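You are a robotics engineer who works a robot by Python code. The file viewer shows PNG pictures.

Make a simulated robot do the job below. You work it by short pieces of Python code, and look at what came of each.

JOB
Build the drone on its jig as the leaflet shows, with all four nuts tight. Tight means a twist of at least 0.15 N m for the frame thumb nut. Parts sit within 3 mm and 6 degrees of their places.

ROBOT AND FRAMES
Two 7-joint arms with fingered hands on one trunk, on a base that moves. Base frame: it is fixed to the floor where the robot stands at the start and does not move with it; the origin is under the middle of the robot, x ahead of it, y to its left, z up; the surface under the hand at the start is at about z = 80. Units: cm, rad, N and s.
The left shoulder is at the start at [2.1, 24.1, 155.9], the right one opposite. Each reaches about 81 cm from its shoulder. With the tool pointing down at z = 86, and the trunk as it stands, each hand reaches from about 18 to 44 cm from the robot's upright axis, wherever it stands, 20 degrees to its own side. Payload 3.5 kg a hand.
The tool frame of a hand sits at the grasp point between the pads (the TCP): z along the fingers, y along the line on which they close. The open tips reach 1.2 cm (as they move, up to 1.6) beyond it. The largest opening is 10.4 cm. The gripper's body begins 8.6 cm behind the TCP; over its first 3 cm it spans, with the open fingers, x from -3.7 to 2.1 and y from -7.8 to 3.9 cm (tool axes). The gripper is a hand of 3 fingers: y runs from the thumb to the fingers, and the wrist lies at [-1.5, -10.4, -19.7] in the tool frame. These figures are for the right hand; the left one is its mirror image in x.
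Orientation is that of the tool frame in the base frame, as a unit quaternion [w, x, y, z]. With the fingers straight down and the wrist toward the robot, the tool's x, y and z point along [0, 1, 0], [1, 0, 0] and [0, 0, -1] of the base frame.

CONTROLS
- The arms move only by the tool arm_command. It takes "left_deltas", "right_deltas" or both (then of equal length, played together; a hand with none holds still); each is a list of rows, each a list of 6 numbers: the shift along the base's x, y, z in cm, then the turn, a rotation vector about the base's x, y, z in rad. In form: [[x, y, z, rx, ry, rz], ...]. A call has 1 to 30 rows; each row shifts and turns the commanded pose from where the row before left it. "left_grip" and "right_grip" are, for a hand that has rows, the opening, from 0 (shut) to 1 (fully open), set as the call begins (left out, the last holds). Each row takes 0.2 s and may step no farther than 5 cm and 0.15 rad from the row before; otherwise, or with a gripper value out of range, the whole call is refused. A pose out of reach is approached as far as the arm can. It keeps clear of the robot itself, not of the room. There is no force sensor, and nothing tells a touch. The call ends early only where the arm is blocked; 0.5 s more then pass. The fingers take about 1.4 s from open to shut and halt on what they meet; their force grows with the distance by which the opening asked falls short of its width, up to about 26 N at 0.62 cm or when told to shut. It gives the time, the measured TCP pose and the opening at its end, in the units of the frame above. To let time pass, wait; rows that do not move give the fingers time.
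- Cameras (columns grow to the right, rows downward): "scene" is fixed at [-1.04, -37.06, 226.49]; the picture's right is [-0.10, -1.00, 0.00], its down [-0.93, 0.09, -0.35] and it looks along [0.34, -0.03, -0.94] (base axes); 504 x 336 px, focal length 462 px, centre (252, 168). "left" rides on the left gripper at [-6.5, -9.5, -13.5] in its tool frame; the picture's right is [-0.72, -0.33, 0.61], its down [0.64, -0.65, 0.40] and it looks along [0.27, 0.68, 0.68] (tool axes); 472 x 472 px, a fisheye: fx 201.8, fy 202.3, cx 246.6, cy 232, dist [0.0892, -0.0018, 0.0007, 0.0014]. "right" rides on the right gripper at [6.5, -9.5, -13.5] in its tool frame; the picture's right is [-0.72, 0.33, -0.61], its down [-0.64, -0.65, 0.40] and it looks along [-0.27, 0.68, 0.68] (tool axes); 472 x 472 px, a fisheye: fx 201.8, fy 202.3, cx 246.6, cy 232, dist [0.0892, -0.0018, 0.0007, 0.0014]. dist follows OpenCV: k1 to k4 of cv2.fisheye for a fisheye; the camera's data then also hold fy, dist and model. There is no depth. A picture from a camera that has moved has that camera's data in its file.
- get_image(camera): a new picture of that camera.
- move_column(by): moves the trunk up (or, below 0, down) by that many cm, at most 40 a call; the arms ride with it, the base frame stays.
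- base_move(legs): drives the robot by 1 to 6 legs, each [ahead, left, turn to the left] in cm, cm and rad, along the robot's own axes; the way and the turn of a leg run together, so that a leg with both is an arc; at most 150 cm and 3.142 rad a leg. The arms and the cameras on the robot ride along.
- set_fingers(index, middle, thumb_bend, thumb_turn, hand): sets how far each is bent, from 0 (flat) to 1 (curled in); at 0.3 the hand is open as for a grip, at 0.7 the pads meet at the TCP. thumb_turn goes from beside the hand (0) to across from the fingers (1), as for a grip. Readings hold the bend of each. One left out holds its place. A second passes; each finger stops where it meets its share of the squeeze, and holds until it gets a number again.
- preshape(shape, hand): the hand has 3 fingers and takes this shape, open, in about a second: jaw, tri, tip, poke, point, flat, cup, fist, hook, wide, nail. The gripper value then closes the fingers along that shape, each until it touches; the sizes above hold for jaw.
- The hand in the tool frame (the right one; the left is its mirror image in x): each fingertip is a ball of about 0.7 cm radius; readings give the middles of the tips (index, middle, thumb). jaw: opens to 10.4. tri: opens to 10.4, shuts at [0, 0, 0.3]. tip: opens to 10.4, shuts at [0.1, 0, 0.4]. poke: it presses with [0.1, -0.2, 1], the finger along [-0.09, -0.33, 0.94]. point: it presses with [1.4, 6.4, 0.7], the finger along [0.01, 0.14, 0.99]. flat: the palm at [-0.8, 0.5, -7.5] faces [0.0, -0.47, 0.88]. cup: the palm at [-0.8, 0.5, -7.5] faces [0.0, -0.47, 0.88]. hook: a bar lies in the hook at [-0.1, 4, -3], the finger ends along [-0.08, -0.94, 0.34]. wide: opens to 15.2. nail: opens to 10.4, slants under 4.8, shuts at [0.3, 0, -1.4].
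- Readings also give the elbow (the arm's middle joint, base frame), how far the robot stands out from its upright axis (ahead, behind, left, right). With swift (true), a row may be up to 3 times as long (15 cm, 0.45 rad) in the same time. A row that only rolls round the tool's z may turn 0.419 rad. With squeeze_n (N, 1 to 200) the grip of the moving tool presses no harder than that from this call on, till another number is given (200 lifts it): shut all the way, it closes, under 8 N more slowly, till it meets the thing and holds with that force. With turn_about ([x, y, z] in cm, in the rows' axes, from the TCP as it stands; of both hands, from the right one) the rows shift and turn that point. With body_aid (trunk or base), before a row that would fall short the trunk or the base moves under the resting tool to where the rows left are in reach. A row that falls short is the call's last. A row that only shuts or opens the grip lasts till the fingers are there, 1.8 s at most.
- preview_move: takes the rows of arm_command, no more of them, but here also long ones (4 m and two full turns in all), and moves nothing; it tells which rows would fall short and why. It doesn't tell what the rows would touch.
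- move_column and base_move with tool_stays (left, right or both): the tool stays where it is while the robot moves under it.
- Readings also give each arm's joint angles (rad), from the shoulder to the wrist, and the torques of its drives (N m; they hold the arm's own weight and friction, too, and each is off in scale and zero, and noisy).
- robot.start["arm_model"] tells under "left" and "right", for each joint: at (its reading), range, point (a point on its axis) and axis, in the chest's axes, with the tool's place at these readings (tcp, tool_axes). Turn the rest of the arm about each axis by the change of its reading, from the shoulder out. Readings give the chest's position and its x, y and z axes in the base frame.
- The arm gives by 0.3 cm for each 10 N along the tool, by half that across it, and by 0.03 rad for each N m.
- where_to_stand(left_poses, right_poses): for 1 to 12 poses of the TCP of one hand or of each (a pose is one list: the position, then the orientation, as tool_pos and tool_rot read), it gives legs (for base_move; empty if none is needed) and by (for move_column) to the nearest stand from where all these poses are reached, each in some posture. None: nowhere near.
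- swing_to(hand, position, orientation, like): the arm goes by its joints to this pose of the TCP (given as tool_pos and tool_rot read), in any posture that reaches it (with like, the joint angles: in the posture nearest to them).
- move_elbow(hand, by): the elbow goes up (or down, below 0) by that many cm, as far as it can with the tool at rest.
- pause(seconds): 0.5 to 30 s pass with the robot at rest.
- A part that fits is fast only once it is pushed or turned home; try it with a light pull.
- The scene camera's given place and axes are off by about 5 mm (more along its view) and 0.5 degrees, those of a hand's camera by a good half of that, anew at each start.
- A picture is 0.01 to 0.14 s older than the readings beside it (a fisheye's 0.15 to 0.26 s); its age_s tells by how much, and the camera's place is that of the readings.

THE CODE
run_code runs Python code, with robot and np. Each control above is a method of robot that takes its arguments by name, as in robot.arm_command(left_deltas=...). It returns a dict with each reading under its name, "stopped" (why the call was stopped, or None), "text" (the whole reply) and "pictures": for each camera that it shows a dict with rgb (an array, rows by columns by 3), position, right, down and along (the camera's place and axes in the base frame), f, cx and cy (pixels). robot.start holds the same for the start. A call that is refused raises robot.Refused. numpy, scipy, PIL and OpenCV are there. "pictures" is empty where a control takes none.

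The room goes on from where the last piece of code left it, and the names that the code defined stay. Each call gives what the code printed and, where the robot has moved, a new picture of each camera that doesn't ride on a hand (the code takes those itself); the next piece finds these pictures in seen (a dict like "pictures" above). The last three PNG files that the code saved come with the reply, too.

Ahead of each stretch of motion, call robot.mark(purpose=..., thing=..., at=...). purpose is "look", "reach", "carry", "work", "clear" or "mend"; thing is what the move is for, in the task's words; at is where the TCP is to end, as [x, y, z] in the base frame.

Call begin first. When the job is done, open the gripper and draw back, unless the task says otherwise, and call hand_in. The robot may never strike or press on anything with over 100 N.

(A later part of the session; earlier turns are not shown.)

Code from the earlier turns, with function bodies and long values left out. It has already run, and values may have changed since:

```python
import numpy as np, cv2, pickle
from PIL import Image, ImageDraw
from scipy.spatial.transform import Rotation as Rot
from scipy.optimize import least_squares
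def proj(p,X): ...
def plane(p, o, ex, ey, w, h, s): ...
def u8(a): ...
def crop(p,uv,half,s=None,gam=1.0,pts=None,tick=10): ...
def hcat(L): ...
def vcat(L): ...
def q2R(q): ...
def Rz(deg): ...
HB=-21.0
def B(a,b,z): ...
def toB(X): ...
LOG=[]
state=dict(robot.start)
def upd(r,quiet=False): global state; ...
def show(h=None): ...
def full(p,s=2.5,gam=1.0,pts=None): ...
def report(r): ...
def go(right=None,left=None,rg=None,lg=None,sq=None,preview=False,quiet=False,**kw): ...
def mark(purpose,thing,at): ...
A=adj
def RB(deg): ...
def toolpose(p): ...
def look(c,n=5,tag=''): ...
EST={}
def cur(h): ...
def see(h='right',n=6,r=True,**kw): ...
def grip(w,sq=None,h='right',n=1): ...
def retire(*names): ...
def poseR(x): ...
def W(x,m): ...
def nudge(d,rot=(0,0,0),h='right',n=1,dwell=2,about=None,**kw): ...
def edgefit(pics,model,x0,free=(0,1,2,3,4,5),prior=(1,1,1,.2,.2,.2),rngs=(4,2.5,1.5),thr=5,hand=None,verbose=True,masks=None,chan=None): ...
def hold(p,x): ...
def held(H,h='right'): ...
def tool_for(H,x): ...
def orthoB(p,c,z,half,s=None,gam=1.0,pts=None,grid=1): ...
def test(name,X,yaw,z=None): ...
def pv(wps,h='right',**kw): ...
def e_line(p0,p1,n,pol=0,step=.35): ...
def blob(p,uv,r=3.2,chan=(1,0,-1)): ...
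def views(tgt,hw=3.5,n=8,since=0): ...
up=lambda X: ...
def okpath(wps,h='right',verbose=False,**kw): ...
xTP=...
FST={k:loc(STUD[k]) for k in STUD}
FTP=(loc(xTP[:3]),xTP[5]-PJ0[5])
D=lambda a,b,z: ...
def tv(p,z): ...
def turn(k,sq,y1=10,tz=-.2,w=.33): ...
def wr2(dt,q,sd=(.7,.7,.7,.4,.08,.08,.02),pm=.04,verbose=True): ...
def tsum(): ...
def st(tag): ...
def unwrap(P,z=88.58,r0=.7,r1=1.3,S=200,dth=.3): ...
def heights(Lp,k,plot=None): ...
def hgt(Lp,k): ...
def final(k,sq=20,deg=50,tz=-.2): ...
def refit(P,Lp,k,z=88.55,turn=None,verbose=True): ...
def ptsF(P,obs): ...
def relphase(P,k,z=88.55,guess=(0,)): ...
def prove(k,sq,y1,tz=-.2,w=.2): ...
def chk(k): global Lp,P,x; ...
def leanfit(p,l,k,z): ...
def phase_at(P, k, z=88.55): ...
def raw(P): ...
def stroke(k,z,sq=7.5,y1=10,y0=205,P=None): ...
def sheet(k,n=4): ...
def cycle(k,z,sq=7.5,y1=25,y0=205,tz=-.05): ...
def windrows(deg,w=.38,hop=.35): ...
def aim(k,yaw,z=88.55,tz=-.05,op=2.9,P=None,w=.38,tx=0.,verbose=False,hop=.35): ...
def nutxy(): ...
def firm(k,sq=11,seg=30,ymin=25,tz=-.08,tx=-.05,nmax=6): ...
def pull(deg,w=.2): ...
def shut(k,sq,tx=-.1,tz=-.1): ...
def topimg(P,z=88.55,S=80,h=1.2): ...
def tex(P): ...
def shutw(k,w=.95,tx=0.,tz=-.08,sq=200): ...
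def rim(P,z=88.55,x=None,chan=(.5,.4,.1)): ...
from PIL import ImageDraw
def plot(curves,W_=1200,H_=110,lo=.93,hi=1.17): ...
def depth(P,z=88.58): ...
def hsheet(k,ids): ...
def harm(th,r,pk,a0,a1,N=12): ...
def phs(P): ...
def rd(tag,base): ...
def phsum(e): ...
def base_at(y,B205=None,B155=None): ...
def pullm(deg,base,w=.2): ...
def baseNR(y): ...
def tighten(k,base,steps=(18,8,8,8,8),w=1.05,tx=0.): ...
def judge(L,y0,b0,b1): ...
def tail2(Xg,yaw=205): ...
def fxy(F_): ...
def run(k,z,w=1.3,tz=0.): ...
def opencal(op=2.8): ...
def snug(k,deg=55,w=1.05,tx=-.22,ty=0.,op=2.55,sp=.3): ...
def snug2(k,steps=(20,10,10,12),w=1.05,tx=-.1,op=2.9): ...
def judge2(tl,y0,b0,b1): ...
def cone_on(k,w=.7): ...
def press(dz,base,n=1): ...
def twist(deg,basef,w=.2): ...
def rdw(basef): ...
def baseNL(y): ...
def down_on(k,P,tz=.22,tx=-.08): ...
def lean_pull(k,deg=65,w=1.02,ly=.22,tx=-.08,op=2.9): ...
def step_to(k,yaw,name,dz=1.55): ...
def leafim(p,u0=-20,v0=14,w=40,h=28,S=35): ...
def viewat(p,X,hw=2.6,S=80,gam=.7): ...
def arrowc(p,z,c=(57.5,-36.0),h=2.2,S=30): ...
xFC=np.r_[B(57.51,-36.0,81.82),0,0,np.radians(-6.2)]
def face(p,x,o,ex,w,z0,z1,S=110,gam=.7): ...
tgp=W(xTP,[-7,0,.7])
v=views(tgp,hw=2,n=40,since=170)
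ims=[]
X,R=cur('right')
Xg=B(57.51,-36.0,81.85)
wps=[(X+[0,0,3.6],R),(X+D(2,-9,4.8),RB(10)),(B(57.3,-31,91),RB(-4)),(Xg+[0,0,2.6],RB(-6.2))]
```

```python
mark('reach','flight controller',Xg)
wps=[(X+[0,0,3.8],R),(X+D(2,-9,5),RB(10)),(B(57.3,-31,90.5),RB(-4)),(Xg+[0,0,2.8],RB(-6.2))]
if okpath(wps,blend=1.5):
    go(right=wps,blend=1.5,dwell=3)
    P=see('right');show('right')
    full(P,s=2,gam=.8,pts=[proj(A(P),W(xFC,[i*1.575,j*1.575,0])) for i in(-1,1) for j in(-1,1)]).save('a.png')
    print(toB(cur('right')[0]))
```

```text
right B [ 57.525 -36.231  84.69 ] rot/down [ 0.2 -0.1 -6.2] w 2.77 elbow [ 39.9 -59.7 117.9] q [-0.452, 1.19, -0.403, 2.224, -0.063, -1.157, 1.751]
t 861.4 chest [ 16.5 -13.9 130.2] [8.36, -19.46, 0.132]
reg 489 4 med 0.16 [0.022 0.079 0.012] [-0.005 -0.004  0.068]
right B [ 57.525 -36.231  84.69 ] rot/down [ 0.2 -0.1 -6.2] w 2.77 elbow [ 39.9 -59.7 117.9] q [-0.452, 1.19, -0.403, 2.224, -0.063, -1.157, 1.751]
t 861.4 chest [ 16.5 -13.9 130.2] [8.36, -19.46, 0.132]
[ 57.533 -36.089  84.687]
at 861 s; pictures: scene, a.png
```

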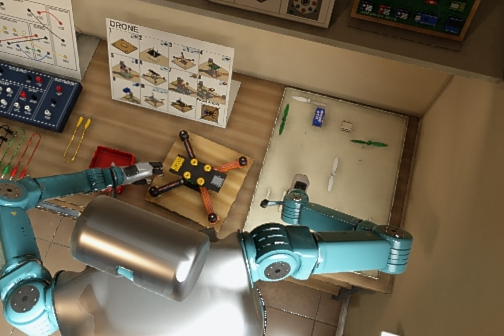

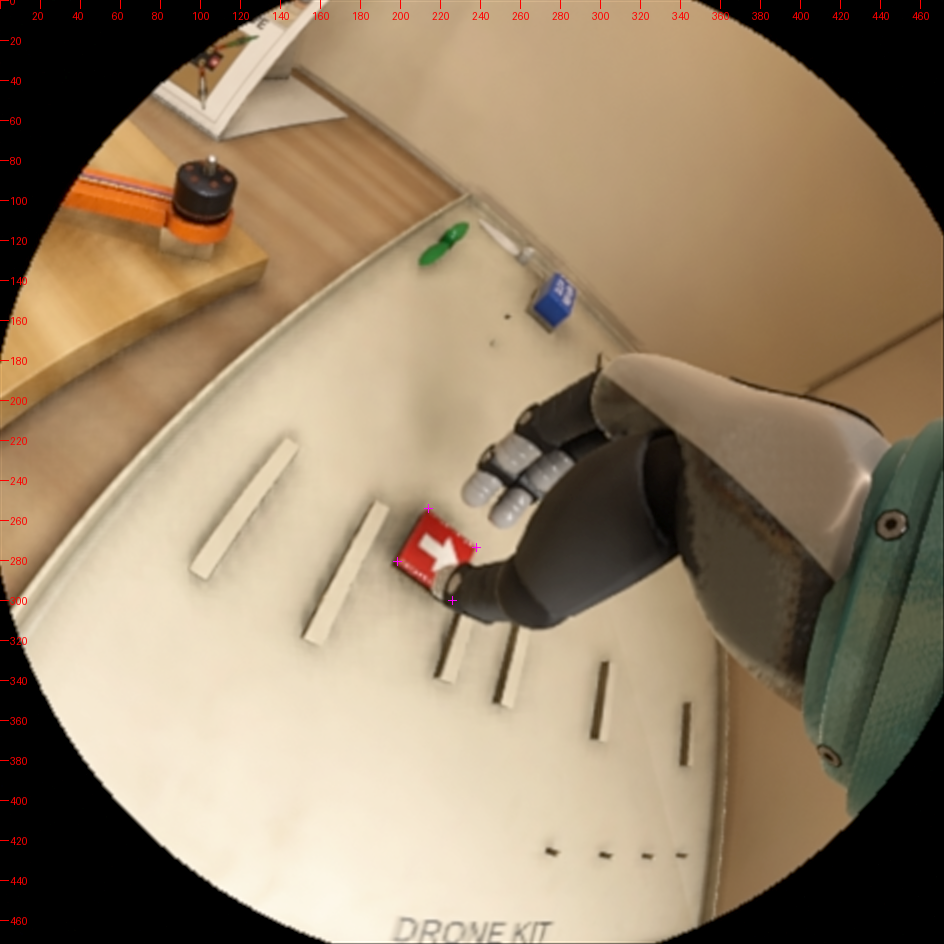

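```python
def e_poly(V,pol=0,inset=.15,step=.22,z=0):
    V=np.array(V,float);out=[];c=0
    area=np.sum(V[:,0]*np.roll(V[:,1],-1)-V[:,1]*np.roll(V[:,0],-1))
    for p0,p1 in zip(V,np.roll(V,-1,0)):
        d=(p1-p0)/np.linalg.norm(p1-p0);n=np.array([d[1],-d[0],0])*np.sign(area)
        out+=e_line(np.r_[p0+inset*d,z],np.r_[p1-inset*d,z],n,pol,step)
    return out
ARW=[(.37,1.14),(-.37,1.14),(-.37,0),(-1.06,0),(0,-1.17),(1.06,0),(.37,0)]
mA=e_poly(ARW,inset=.2,step=.15)
for i in (23,18,73,118,107,167):
    edgefit([LOG[i]],mA,xFC,free=(0,1,5),rngs=(3,2,1.5),chan=(0,.5,.5))
x1=edgefit([LOG[i] for i in(23,18,73,118,107,167,106,119,164)],mA,xFC,free=(0,1,2,5),rngs=(3,2,1.5),chan=(0,.5,.5))
x2=edgefit([P],mA,x1,free=(0,1,5),rngs=(3,2,1.5),chan=(0,.5,.5))
def ovp(p,x,V,half=30,s=12,gam=.8):
    a=A(p);return crop(p,proj(a,x[:3]),half,s=s,gam=gam,pts=[proj(a,W(x,np.r_[v,0][:3])) for v in V])
SQ=[(i*1.575,j*1.575) for i in(-1,1) for j in(-1,1)]
hcat([ovp(LOG[23],x1,ARW+SQ,half=36,s=9),ovp(P,x2,ARW+SQ,half=30,s=11)]).save('a.png')
```

```text
B [ 57.542 -35.981  81.82 ] tilt [0. 0.] yaw -6.25 n [28] med 0.05
B [ 57.539 -35.987  81.82 ] tilt [0. 0.] yaw -5.88 n [28] med 0.07
B [ 57.513 -35.988  81.82 ] tilt [0. 0.] yaw -6.25 n [28] med 0.14
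B [ 57.538 -35.943  81.82 ] tilt [0. 0.] yaw -6.22 n [27] med 0.12
B [ 57.454 -35.954  81.82 ] tilt [0. 0.] yaw -6.14 n [28] med 0.07
B [ 57.512 -35.995  81.82 ] tilt [0. 0.] yaw -6.01 n [27] med 0.13
B [ 57.532 -35.981  81.793] tilt [0. 0.] yaw -6.25 n [28, 28, 28, 28, 28, 27, 28, 28, 28] med 0.22
B [ 57.595 -35.987  81.793] tilt [0. 0.] yaw -4.85 n [25] med 0.12
at 861 s; pictures: a.png
```

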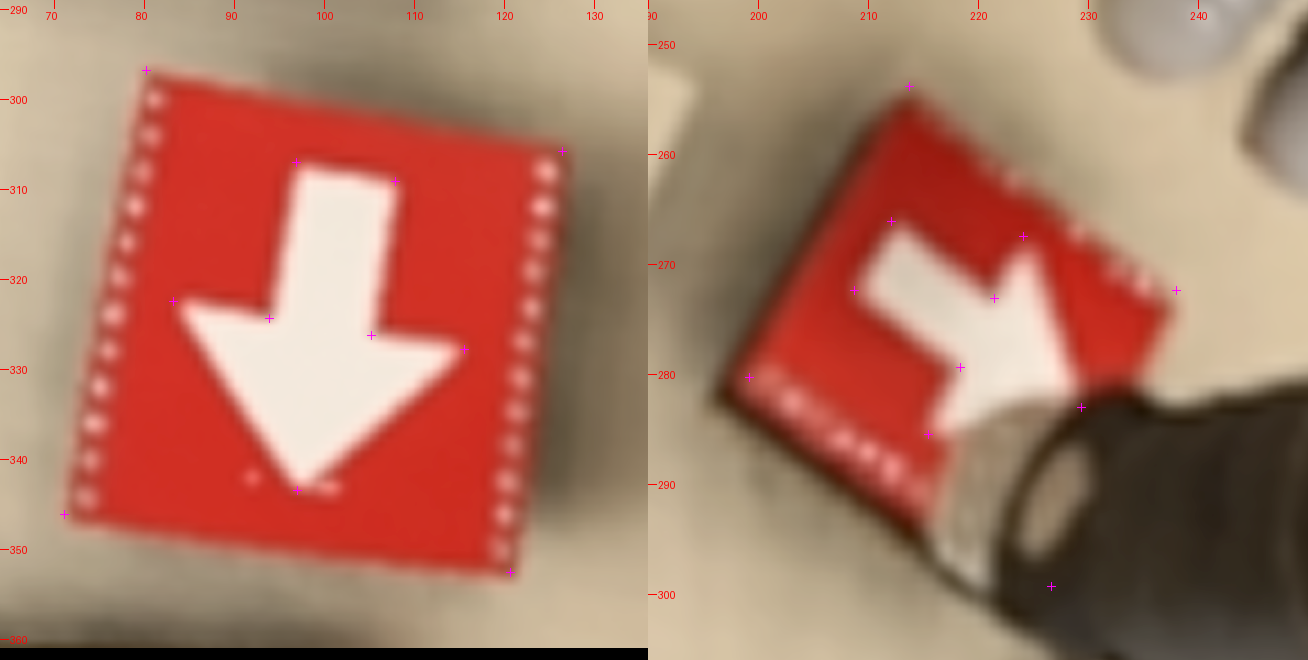

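```python
xFC=x1.copy()
Xg=B(57.62,-35.99,81.87)
mark('reach','flight controller',Xg)
X,R=cur('right');d=Xg-X;rr=Rot.from_matrix(RB(-6.0)@R.T).as_rotvec()
rows=[[float(v) for v in np.r_[d[:2]*f,d[2]*g,rr*f]] for f,g in((.5,.08),(.5,.22),(0,.35),(0,.25),(0,.10))]+[[0.]*6]*3
r=upd(robot.arm_command(right_deltas=rows,right_grip=4.4/10.4));report(r)
P=see('right');print(toB(cur('right')[0]))
x2=edgefit([P],mA,x1,free=(0,1,5),rngs=(3,2,1.5),chan=(0,.5,.5))
X,R=cur('right');print('FC in tool',((x2[:3]-X)@R).round(2),((np.array(state['right_fingertips']).reshape(3,3)-np.array(state['right_tool_pos']))@q2R(state['right_tool_rot'])).round(2))
ovp(P,x2,ARW+SQ,half=50,s=9).save('a.png')
```

```text
few features 2
[ 57.712 -35.851  81.963]
B [ 57.599 -36.138  81.793] tilt [0. 0.] yaw -6.66 n [28] med 0.12
FC in tool [-0.3  -0.08  0.17] [[ 32.14 -61.92  81.53]
 [ 31.4  -63.4   81.58]
 [ 26.6  -60.07  81.63]]
at 863 s; pictures: scene, a.png
```

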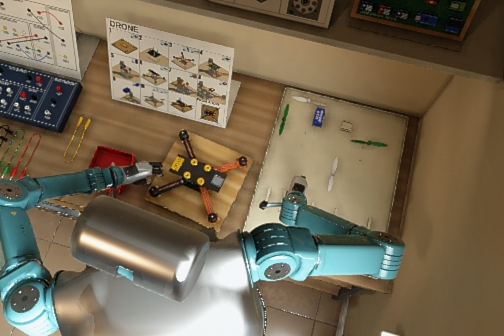

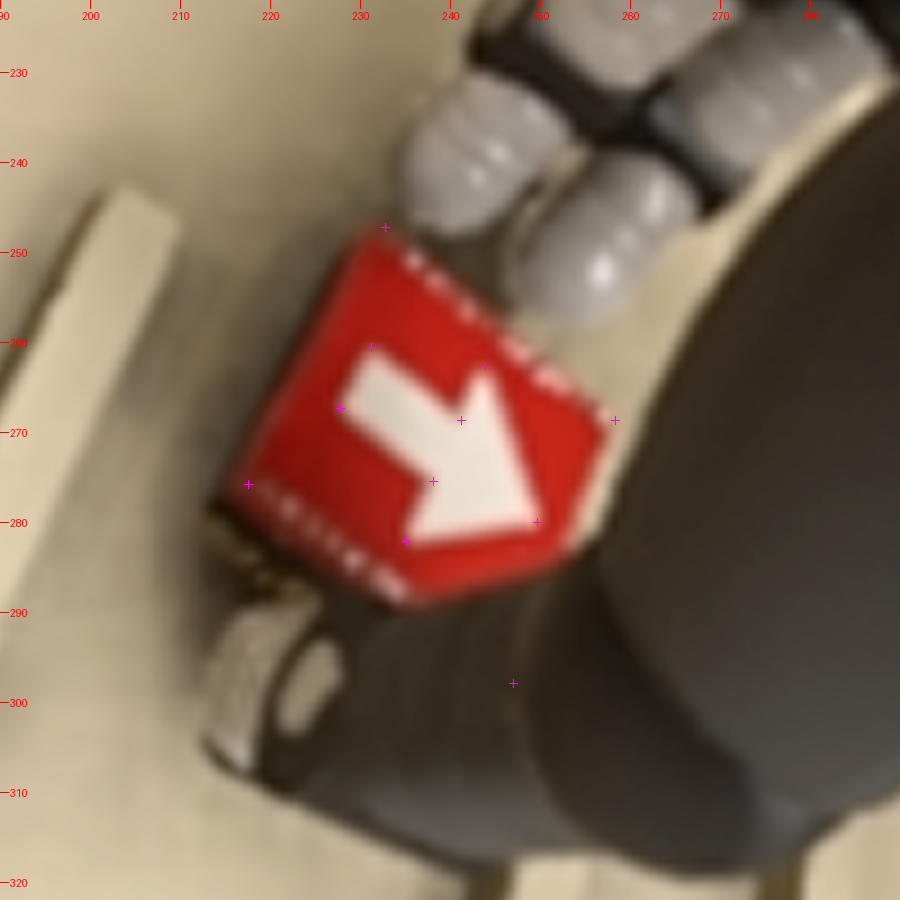

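```python
nudge(D(-.08,-.25,-.08),n=1,dwell=1)
grip(0,sq=7,n=2)
P=look('right',6);EST['right']=(state['time_s'],*toolpose(P));show('right')
x3=edgefit([P],mA,x2,free=(0,1,5),rngs=(4,2,1.5),chan=(0,.5,.5))
X,R=cur('right');print('FC in tool',((x3[:3]-X)@R).round(2),state['right_fingertips'])
ovp(P,x3,ARW+SQ,half=50,s=9).save('a.png')
```

```text
width 2.7 [[0.81, 2.21, 0.34], [-0.92, 2.22, 0.42], [0.01, -2.08, 0.3]] [0.58, 0.59, 0.6, 1.0] t 865.0
right B [ 57.743 -36.158  81.85 ] rot/down [ 0.2 -0.1 -6.2] w 2.7 elbow [ 38.5 -59.1 115.7] q [-0.408, 1.1, -0.447, 2.119, -0.11, -1.105, 1.712]
t 865.0 chest [ 16.5 -13.9 130.2] [8.36, -19.46, 0.132]
B [ 57.843 -36.067  81.793] tilt [0. 0.] yaw -5.59 n [28] med 0.14
FC in tool [0.06 0.1  0.01] [[0.81, 2.21, 0.34], [-0.92, 2.22, 0.42], [0.01, -2.08, 0.3]]
at 865 s; pictures: scene, a.png
```

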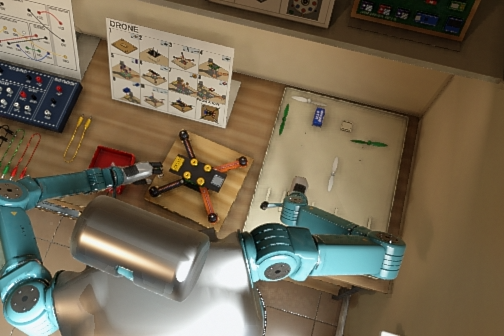

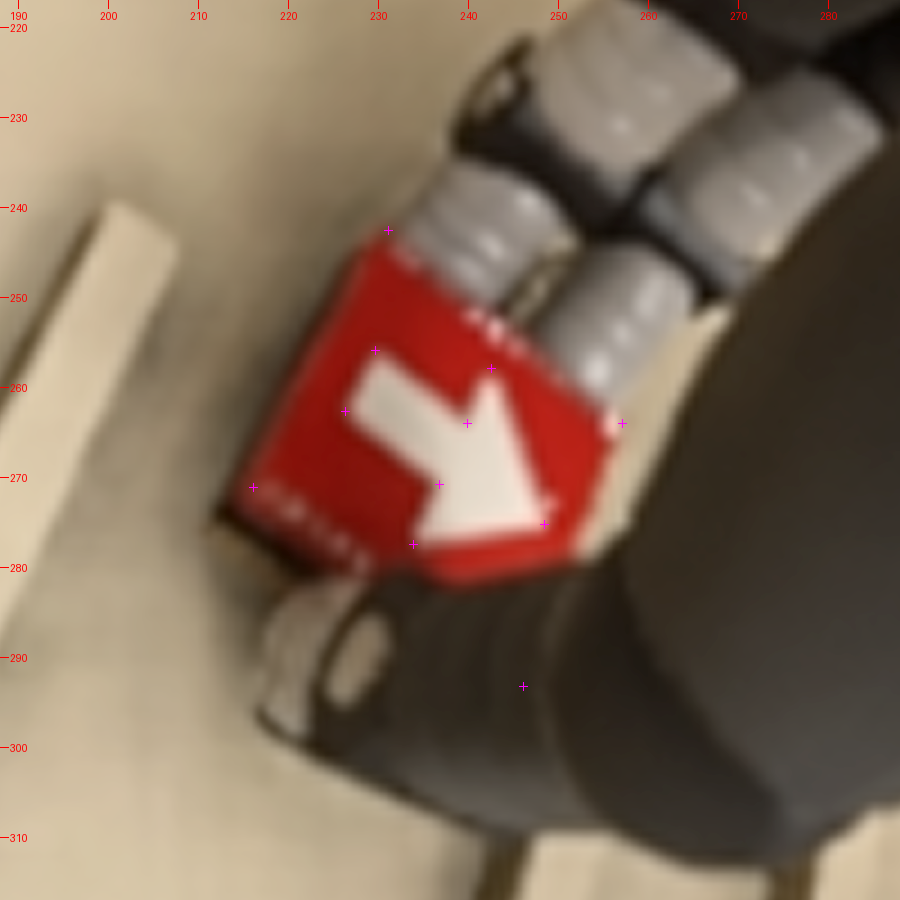

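```python
HF=hold(P,x3);retire('fc')
xPAD=np.r_[B(54.2,-11.4,87.85),0,0,np.radians(-9.3)]
xt=xPAD+up([0,0,1.35+2.2])
Xg,Rg=tool_for(HF,xt);X,R=cur('right')
mark('carry','flight controller',Xg-[0,0,2.8])
wps=[(X+[0,0,2.5],R),(B(57,-29,90),RB(-3)),(B(55,-18,92.5),RB(-6)),(Xg,Rg)]
if okpath(wps,blend=2.5,v=3.2):
    go(right=wps,blend=2.5,v=3.2,dwell=3)
    P=see('right',r=False);Lp=see('left',r=False)
    xh=held(HF);print(toB(xh[:3]))
    x4=edgefit([P],mA,xh,free=(0,1,5),rngs=(4,2,1.5),chan=(0,.5,.5))
    a=A(P);crop(a,proj(a,xPAD[:3]),60,s=8,gam=.7,pts=[proj(a,W(xPAD,[i*1.6,j*1.6,0])) for i in(-1,1) for j in(-1,1)]+[proj(a,W(x4,np.r_[v,0])) for v in ARW]).save('a.png')
    a=A(Lp);crop(a,proj(a,xPAD[:3]),45,s=10,gam=.7,pts=[proj(a,W(xPAD,[i*1.6,j*1.6,0])) for i in(-1,1) for j in(-1,1)]).save('b.png')
```

```text
right B [ 53.773 -11.418  91.62 ] rot/down [ 0.   0.3 -9.9] w 2.68 elbow [ 40.8 -37.6 102.1] q [0.279, 0.351, -0.841, 2.157, -0.269, -1.981, 1.391]
t 868.3 chest [ 16.5 -13.9 130.1] [8.36, -19.46, 0.132]
[ 53.982 -11.305  91.534]
B [ 54.028 -11.327  91.534] tilt [-0.12  0.44] yaw -8.84 n [28] med 0.10
at 868 s; pictures: scene, a.png, b.png
```

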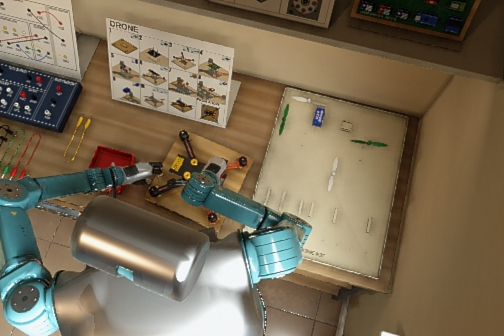

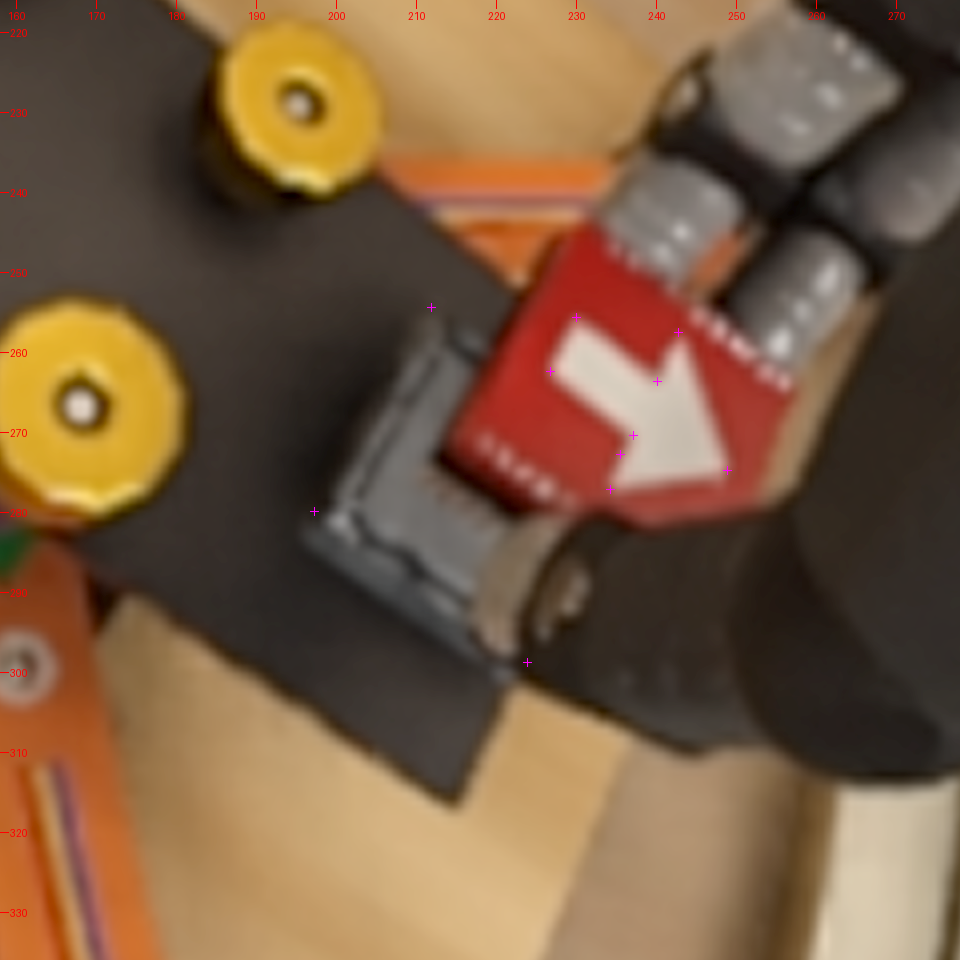

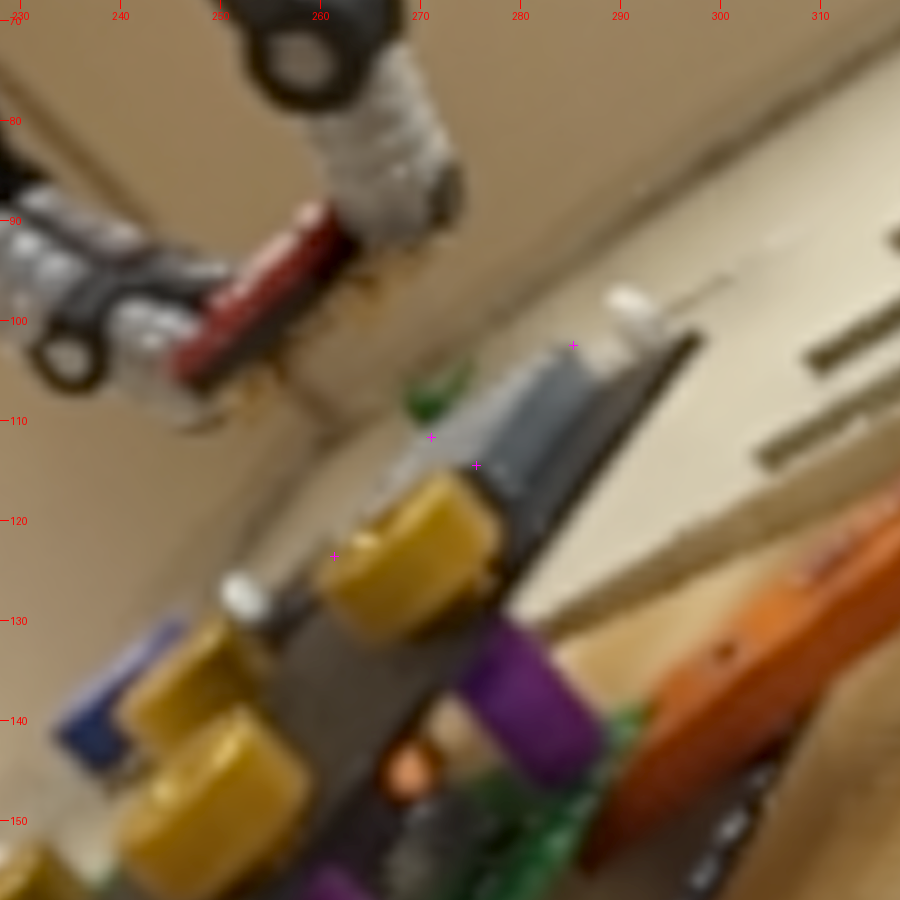

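```python
from scipy.ndimage import map_coordinates,gaussian_filter1d
def eobs(p,a,X0,X1,Xin,rng,chan=(1/3,1/3,1/3),pol=0,step=.3,thr=4,gam=.6,dark=False):
    # edge from X0 to X1; Xin: a point on the inner side; pol +1: brighter inside. gives t, uv, normal
    L=np.linalg.norm(X1-X0);t=np.linspace(0,1,max(2,int(L/step)+1));Xs=X0+t[:,None]*(X1-X0);tn=(X1-X0)/L
    uv=proj(a,Xs);d=proj(a,Xs+.05*tn)-uv;d/=np.linalg.norm(d,axis=1)[:,None];n=np.c_[d[:,1],-d[:,0]]
    inn=(Xin-X0)-((Xin-X0)@tn)*tn;inn/=np.linalg.norm(inn);sg=np.sign(((proj(a,Xs+.05*inn)-uv)*n).sum(1));n*=sg[:,None]
    im=(255*(np.clip(p['rgb'],0,255)/255.)**gam)@np.array(chan,float);s=np.arange(-rng-1,rng+1.01,.125);out=[]
    for i in range(len(t)):
        if np.hypot(*(uv[i]-[246.6,232]))>240 or uv[i].min()<3 or uv[i].max()>468:continue
        pr=np.mean([map_coordinates(im,[uv[i,1]+s*n[i,1]+k*d[i,1],uv[i,0]+s*n[i,0]+k*d[i,0]],order=3,prefilter=False) for k in(-1,0,1)],0)
        g=np.gradient(pr,.125)
        if dark:g=np.gradient(g,.125)
        else:g=np.abs(g) if pol==0 else g*pol
        m=np.abs(s)<=rng;j=np.argmax(np.where(m,g,-1e9))
        if g[j]<thr or not(g[j]>=g[j-1] and g[j]>=g[j+1]):continue
        ds=.5*(g[j-1]-g[j+1])/(g[j-1]-2*g[j]+g[j+1]+1e-9)*.125
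        out.append((t[i],*(uv[i]+(s[j]+ds)*n[i]),*n[i]))
    return np.array(out).reshape(-1,5)
Q=[LOG[i] for i in(474,471,478,454)]+[P]
ims=[]
for p in Q:
    a=A(p);ims.append(Image.fromarray(u8(255*(u8(plane(a,W(xTP,[11,5.5,0]),-poseR(xTP)[:,0],-poseR(xTP)[:,1],22,11,38))/255.)**.7)))
vcat([hcat(ims[:2]),hcat(ims[2:4]),ims[4]]).save('a.png')
print(FST,FTP,toB(xTP[:3]))
```

```text
{'FL': array([2.4, 2.4, 0. ]), 'FR': array([ 2.4, -2.4,  0. ]), 'NR': array([-2.4, -2.4,  0. ]), 'NL': array([-2.4,  2.4,  0. ])} (array([ 0.026, -0.034,  3.603]), np.float64(1.5838002660484702)) [55.286 -4.569 87.164]
at 868 s; pictures: a.png
```

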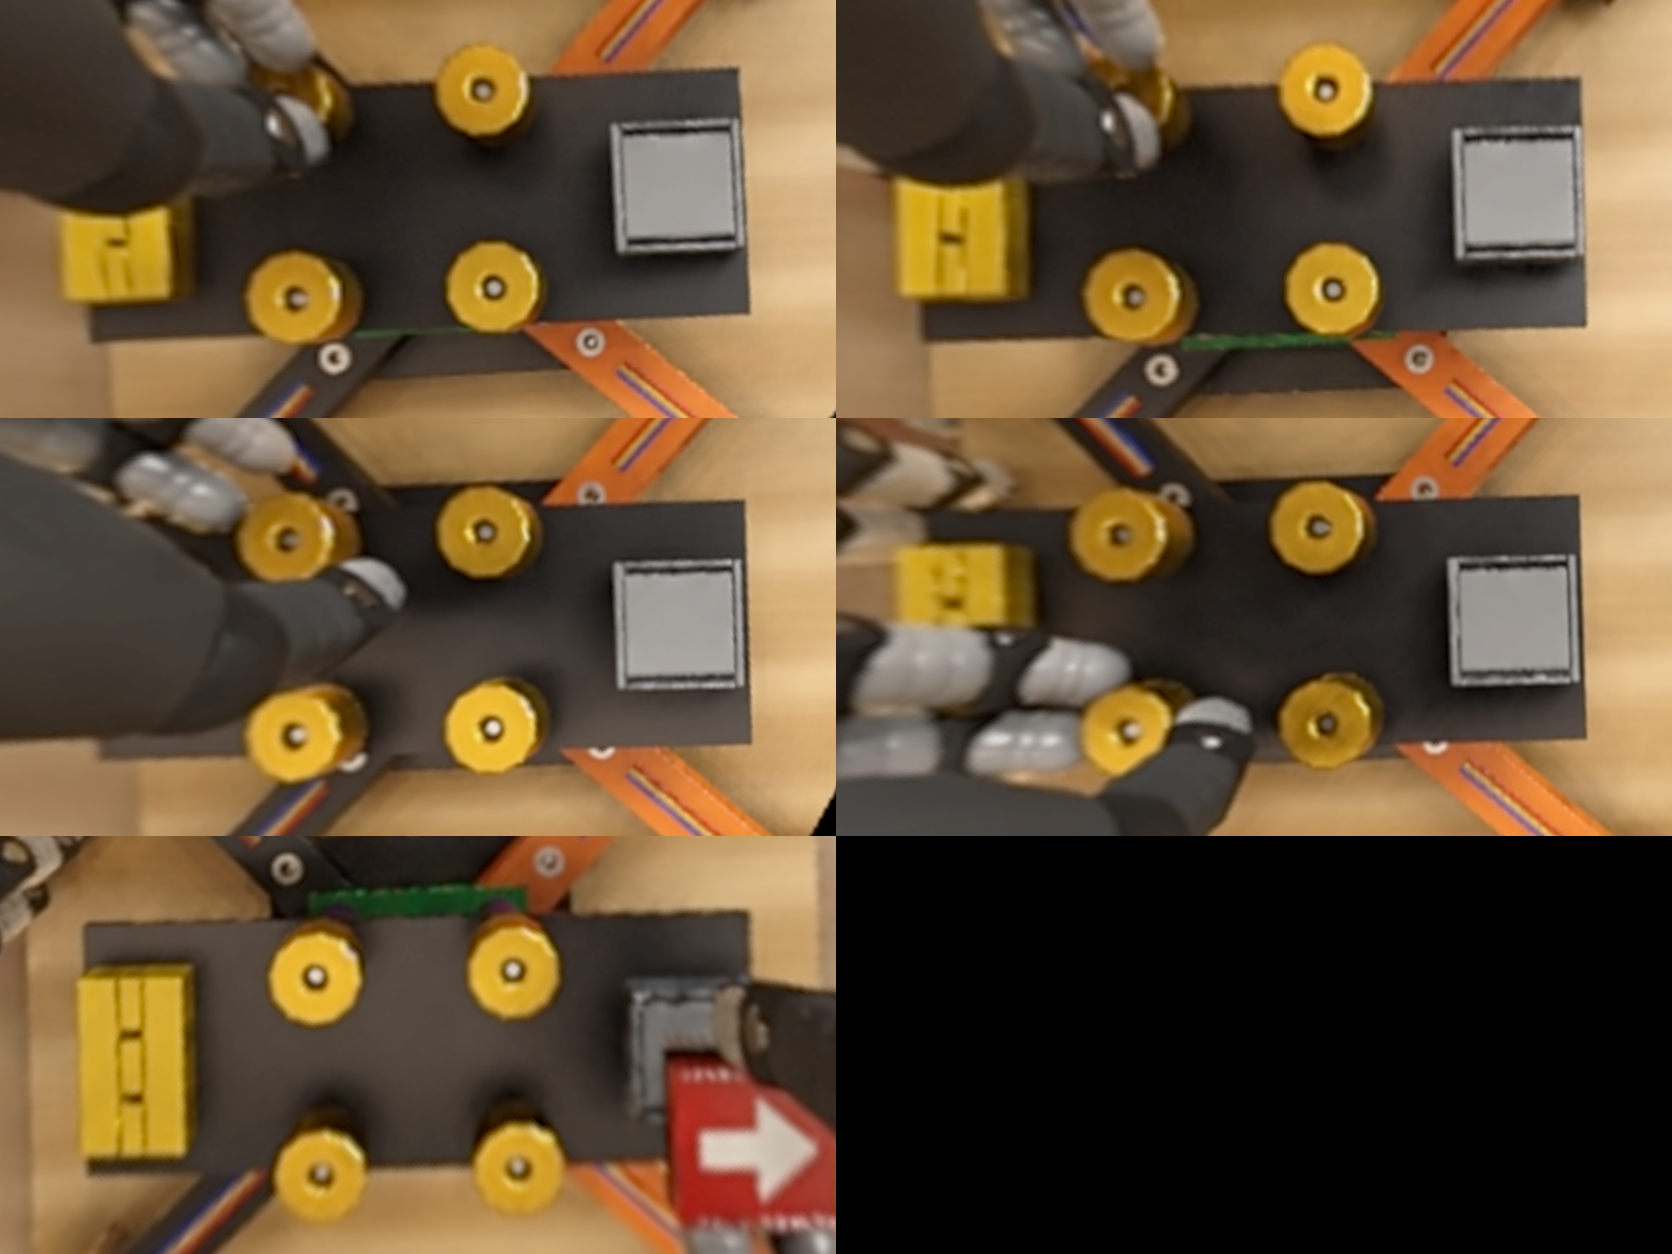

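```python
SH=dict(hx=8.6,hy=3.2,th=.25,zs=1.25,px=-7.,py=0.,ph=1.6,pz=.7,sx=0.,sy=0.)
SHp=dict(hx=.1,hy=.1,th=.05,zs=.3,px=.1,py=.03,ph=.1,pz=.2,sx=.04,sy=.04)
def plate_edges(S,camL,pad=True):
    E=[];hx,hy,th=S['hx'],S['hy'],S['th']
    for sy in(-1,1):
        z=-th if camL[1]*sy>hy else 0
        for x0,x1 in((-8.3,-6.0),(5.2,8.3)):E.append(((x0,sy*hy,z),(x1,sy*hy,z),(x0,0,z),-1,(1,0,0)))
    for sx in(-1,1):
        z=-th if camL[0]*sx>hx else 0
        for y0,y1 in(((-3,-2.1),(2.1,3)) if sx<0 else((2.6,3.05),)):E.append(((sx*hx,y0,z),(sx*hx,y1,z),(0,y0,z),-1,(1,0,0)))
    if pad:
        px,py,ph,pz=S['px'],S['py'],S['ph'],S['pz']
        for sy in(-1,1):E.append(((px-1.3,py+sy*ph,pz),(px+1.3,py+sy*ph,pz),(px,py,pz),1,(.3,.3,.4)))
        E.append(((px+ph,py-1.3,pz),(px+ph,py+1.3,pz),(px,py,pz),1,(.3,.3,.4)))
    return E
def studobs(p,a,x,S):
    o=[]
    for i in(-1,1):
        for j in(-1,1):
            u=proj(a,W(x,[2.4*i+S['sx'],2.4*j+S['sy'],S['zs']]));u2=blob(p,u,r=2.6,chan=(0,0,1))
            c=p['rgb'][int(round(u2[1])),int(round(u2[0]))]
            if np.linalg.norm(u2-u)<3 and c[2]>.55*c[0] and c[2]>70:
                ringc=np.mean([p['rgb'][int(round(u2[1]+6.5*np.sin(t))),int(round(u2[0]+6.5*np.cos(t)))] for t in np.arange(8)*np.pi/4],0)
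                if ringc[2]<.5*ringc[0]:o.append(((i,j),u2))
    return o
def platefit(pics,xs,S,freeS=(),rgs=(4,2.5,1.5),pri=(.6,.6,.15,.004,.004,.05),pads=None,verbose=True):
    S=dict(S);xs=[x.copy() for x in xs];x0=[x.copy() for x in xs];S0=dict(S);AA=[A(p) for p in pics];pads=pads or [True]*len(pics)
    cam=[(a['position']-x[:3])@poseR(x) for a,x in zip(AA,xs)]
    def un(v):
        S1=dict(S0)
        for k,n in enumerate(freeS):S1[n]=S0[n]+v[k]*SHp[n]
        return S1,[x0[i]+v[len(freeS)+6*i:len(freeS)+6*i+6]*np.array(pri) for i in range(len(pics))]
    v=np.zeros(len(freeS)+6*len(pics))
    for rg in rgs:
        S,xs=un(v)
        O=[([eobs(p,a,W(x,e[0]),W(x,e[1]),W(x,e[2]),rg,e[4],e[3],thr=5) for e in plate_edges(S,c,pd)],studobs(p,a,x,S)) for p,a,x,c,pd in zip(pics,AA,xs,cam,pads)]
        def res(v):
            S,xs=un(v);r=[]
            for a,x,c,(Eo,So),pd in zip(AA,xs,cam,O,pads):
                for e,o in zip(plate_edges(S,c,pd),Eo):
                    if len(o):r.append(((proj(a,W(x,np.array(e[0])+o[:,:1]*(np.array(e[1])-e[0])))-o[:,1:3])*o[:,3:]).sum(1)/.4)
                for (i,j),u in So:r.append((proj(a,W(x,[2.4*i+S['sx'],2.4*j+S['sy'],S['zs']]))-u)/.2)
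            r=np.concatenate(r);c=max(1,rg/1.5);return np.r_[v,np.sign(r)*c*np.sqrt(np.log1p((r/c)**2))]
        s=least_squares(res,v);v=s.x
    S,xs=un(v)
    if verbose:
        print({k:round(float(S[k]),3) for k in freeS},'med',np.median(abs(s.fun[len(v):])).round(2))
        for p,x,o in zip(pics,xs,O):print(p['i'],toB(x[:3]),'tilt',np.degrees(toB(x[3:5])).round(2),'yaw %.2f'%np.degrees(x[5]),'pad',toB(W(x,[S['px'],S['py'],S['pz']])),[len(e) for e in o[0]],len(o[1]))
    return S,xs
xs0=[]
for p in Q:
    x=xTP.copy();x[5]=np.radians(80.5);x[:3]+=D(-.05,.1,0);xs0.append(x)
xs0[0][:3]+=D(-.25,.05,0)
S1,xs1=platefit(Q,xs0,SH,freeS=list(SH),pads=[1,1,1,1,0])
S1,xs1=platefit(Q,xs1,SH,freeS=list(SH),pads=[1,1,1,1,0],rgs=(2.5,1.5))
def ovplate(p,x,S,c,half,s):
    a=A(p);pts=[W(x,[i*S['hx'],j*S['hy'],0]) for i in(-1,1) for j in(-1,1)]+[W(x,[S['px']+i*S['ph'],S['py']+j*S['ph'],z]) for i in(-1,1) for j in(-1,1) for z in(0,S['pz'])]+[W(x,[2.4*i+S['sx'],2.4*j+S['sy'],S['zs']]) for i in(-1,1) for j in(-1,1)]
    return crop(a,proj(a,W(x,c)),half,s=s,gam=.6,pts=[proj(a,q) for q in pts])
ovplate(P,xs1[-1],S1,[-5,0,0],60,8).save('a.png')
```

```text
{'hx': 8.747, 'hy': 3.267, 'th': 0.275, 'zs': 1.184, 'px': -6.998, 'py': 0.011, 'ph': 1.625, 'pz': 0.805, 'sx': -0.005, 'sy': 0.011} med 0.23
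474 [55.17  -4.413 87.064] tilt [-0.03  0.02] yaw 79.41 pad [ 53.873 -11.289  87.873] [8, 11, 8, 0, 4, 4, 0, 9, 9, 9] 3
471 [55.298 -4.496 87.156] tilt [-0.06  0.13] yaw 80.57 pad [ 54.141 -11.397  87.972] [8, 11, 8, 0, 4, 3, 0, 9, 9, 9] 3
478 [55.385 -4.528 86.928] tilt [-0.06 -0.03] yaw 80.45 pad [ 54.213 -11.426  87.74 ] [8, 11, 8, 7, 3, 3, 0, 9, 9, 9] 3
454 [55.267 -4.466 86.974] tilt [0.07 0.14] yaw 80.44 pad [ 54.095 -11.366  87.774] [8, 0, 8, 9, 4, 3, 2, 9, 9, 9] 2
492 [55.221 -4.574 87.219] tilt [0.07 0.02] yaw 80.86 pad [ 54.098 -11.482  88.017] [3, 9, 8, 11, 2, 4, 2] 4
{'hx': 8.752, 'hy': 3.273, 'th': 0.26, 'zs': 1.201, 'px': -7.002, 'py': 0.012, 'ph': 1.627, 'pz': 0.812, 'sx': -0.004, 'sy': 0.012} med 0.22
474 [55.165 -4.409 87.028] tilt [-0.08  0.07] yaw 79.41 pad [ 53.867 -11.288  87.852] [8, 11, 8, 0, 3, 3, 0, 9, 9, 9] 3
471 [55.291 -4.492 87.127] tilt [-0.08  0.22] yaw 80.57 pad [ 54.135 -11.396  87.953] [8, 11, 8, 0, 3, 4, 0, 9, 9, 9] 3
478 [55.389 -4.521 86.897] tilt [-0.09 -0.04] yaw 80.44 pad [ 54.214 -11.423  87.719] [8, 11, 8, 7, 3, 4, 0, 9, 9, 9] 3
454 [55.268 -4.46  86.949] tilt [0.11 0.24] yaw 80.46 pad [ 54.098 -11.365  87.753] [8, 1, 8, 10, 4, 3, 2, 9, 9, 9] 2
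492 [55.223 -4.576 87.205] tilt [0.12 0.05] yaw 80.87 pad [ 54.101 -11.489  88.004] [3, 9, 8, 11, 2, 4, 2] 4
at 868 s; pictures: a.png
```

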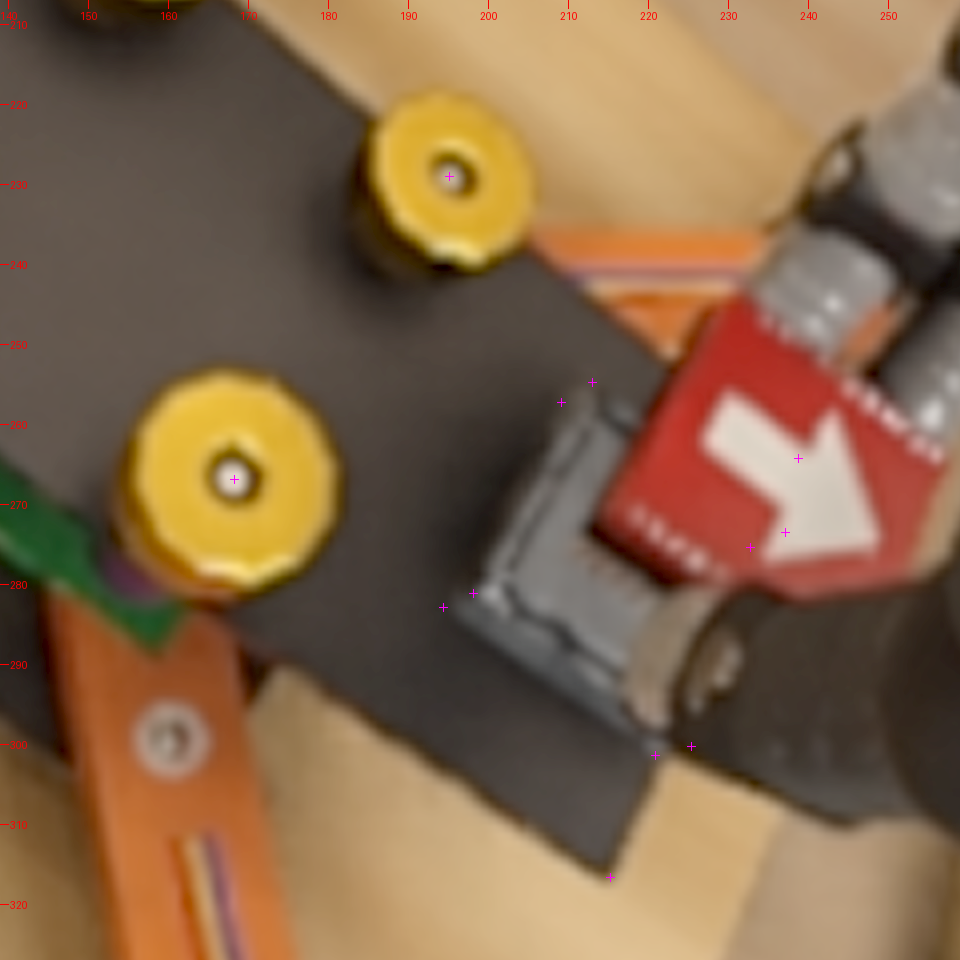

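```python
SH1=dict(S1);SH1['pz']=.76;SH1['ph']=1.6;xPL=xs1[-1].copy()
HF=hold(P,x4)
def fcoff(P,Lp=None):
    global xPL,xFCn
    S_,xs_=platefit([P],[xPL],SH1,pads=[0],pri=(.4,.4,.12,.003,.003,.03),rgs=(4,2.5,1.5));xPL=xs_[0]
    xFCn=edgefit([P],mA,held(HF),free=(0,1,5),rngs=(4,2,1.5),chan=(0,.5,.5))
    pd=W(xPL,[-7,0,SH1['pz']]);d=toB(xFCn[:3]-pd);print('FC-pad',d.round(2),'gap %.2f'%(d[2]-1.35),'dyaw %.1f'%(np.degrees(xFCn[5]-xPL[5])+90))
    Xr,Rr=cur('right');print('FC in tool',((xFCn[:3]-Xr)@Rr).round(2))
    ovplate(P,xPL,SH1,[-7,0,1],42,11).save('a.png')
    if Lp is not None:
        a=A(Lp);crop(a,proj(a,pd),36,s=12,gam=.7).save('b.png')
    return d
mark('carry','flight controller',W(xPL,[-7,0,1.5]))
d=W(xPL,[-7,0,.76+1.35+.3])-x4[:3];print(toB(d))
rows=[[float(v) for v in np.r_[d[:2]*f,d[2]*g,Rz(HB)@np.radians([.1,-.3,-.3])*f]] for f,g in((.6,.3),(.4,.4),(0,.22),(0,.08))]+[[0.]*6]*3
report(upd(robot.arm_command(right_deltas=rows)))
P=see('right',r=False);Lp=see('left',r=False);fcoff(P,Lp)
```

```text
[ 0.087 -0.164 -1.932]
{} med 0.26
494 [55.313 -4.711 87.207] tilt [0.08 0.02] yaw 80.81 pad [ 54.182 -11.623  87.958] [2, 9, 8, 11, 0, 4, 2] 4
B [ 54.256 -11.683  89.568] tilt [ 0.02 -0.08] yaw -8.96 n [28] med 0.10
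FC-pad [ 0.06 -0.06  1.61] gap 0.26 dyaw 0.2
FC in tool [0.05 0.15 0.01]
at 870 s; pictures: scene, a.png, b.png
```

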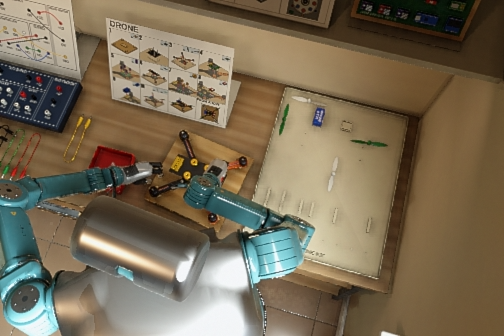

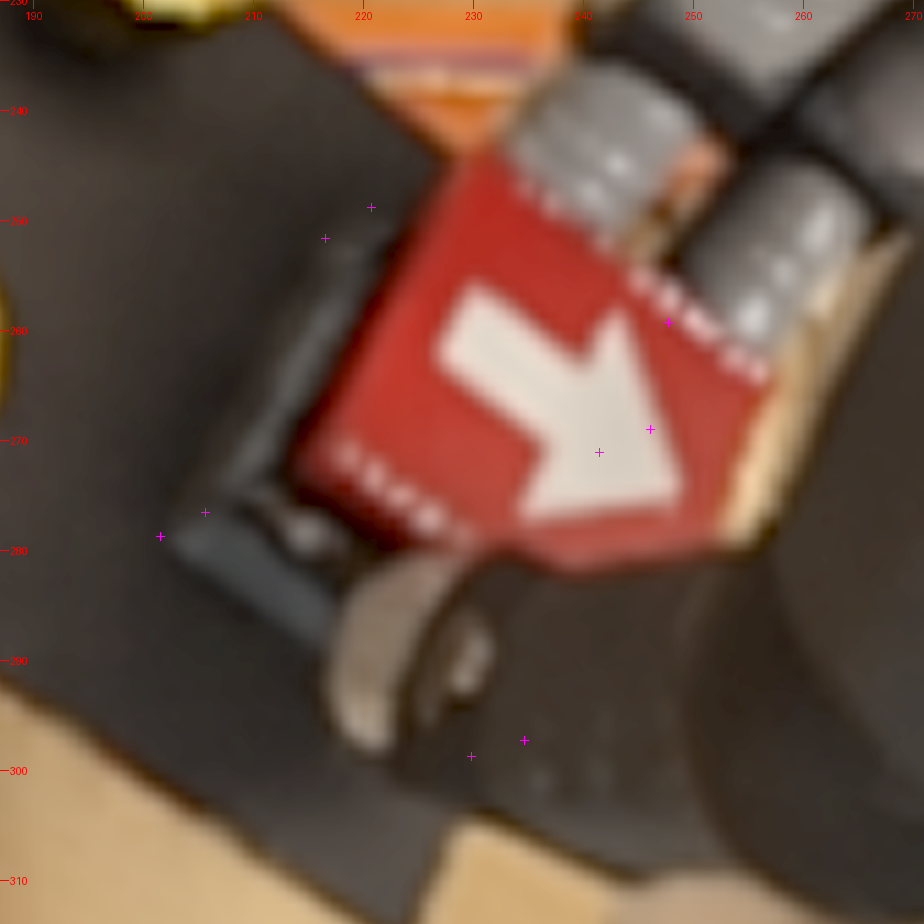

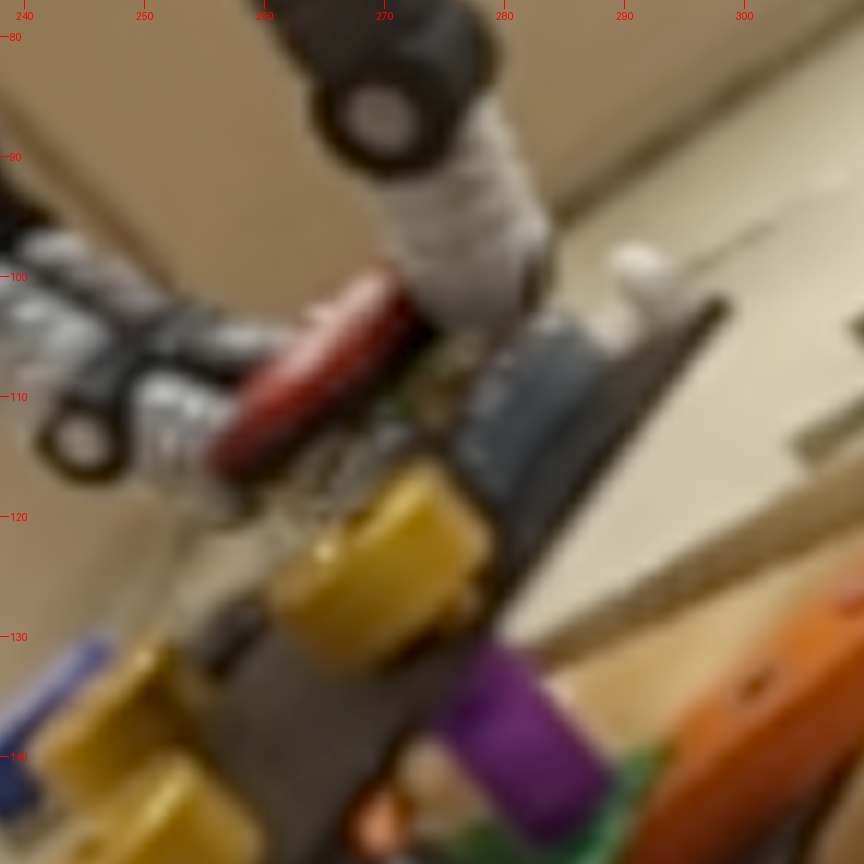

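```python
tb=np.array(state['right_joint torques'])
rows=[[float(v) for v in np.r_[D(-.04,.04,0)[:2]*f,g,0,0,0]] for f,g in((1,-.2),(0,-.25),(0,-.25),(0,-.1))]+[[0.]*6]*3
report(upd(robot.arm_command(right_deltas=rows)))
P=see('right',r=False);Lp=see('left',r=False);fcoff(P,Lp)
wr2(np.array(state['right_joint torques'])-tb,state['right_joint angles']);print(state['right_fingertips'])
```

```text
{} med 0.31
496 [55.284 -4.709 87.117] tilt [0.18 0.04] yaw 80.90 pad [ 54.165 -11.623  87.857] [5, 9, 8, 11, 1, 3, 2] 4
B [ 54.334 -11.807  88.92 ] tilt [ 0.12 -0.4 ] yaw -11.05 n [28] med 0.17
FC-pad [ 0.16 -0.18  1.06] gap -0.29 dyaw -2.0
FC in tool [-0.15  0.25  0.01]
F [-3.5  1.  -6. ] M [-0.001 -0.005 -0.057] sdMz 0.038 res [-0.46  0.36 -0.39  0.12 -0.01  0.01  0.  ]
[[0.83, 2.08, 0.33], [-0.83, 2.2, 0.47], [-0.08, -2.02, 0.33]]
at 872 s; pictures: scene, a.png, b.png
```

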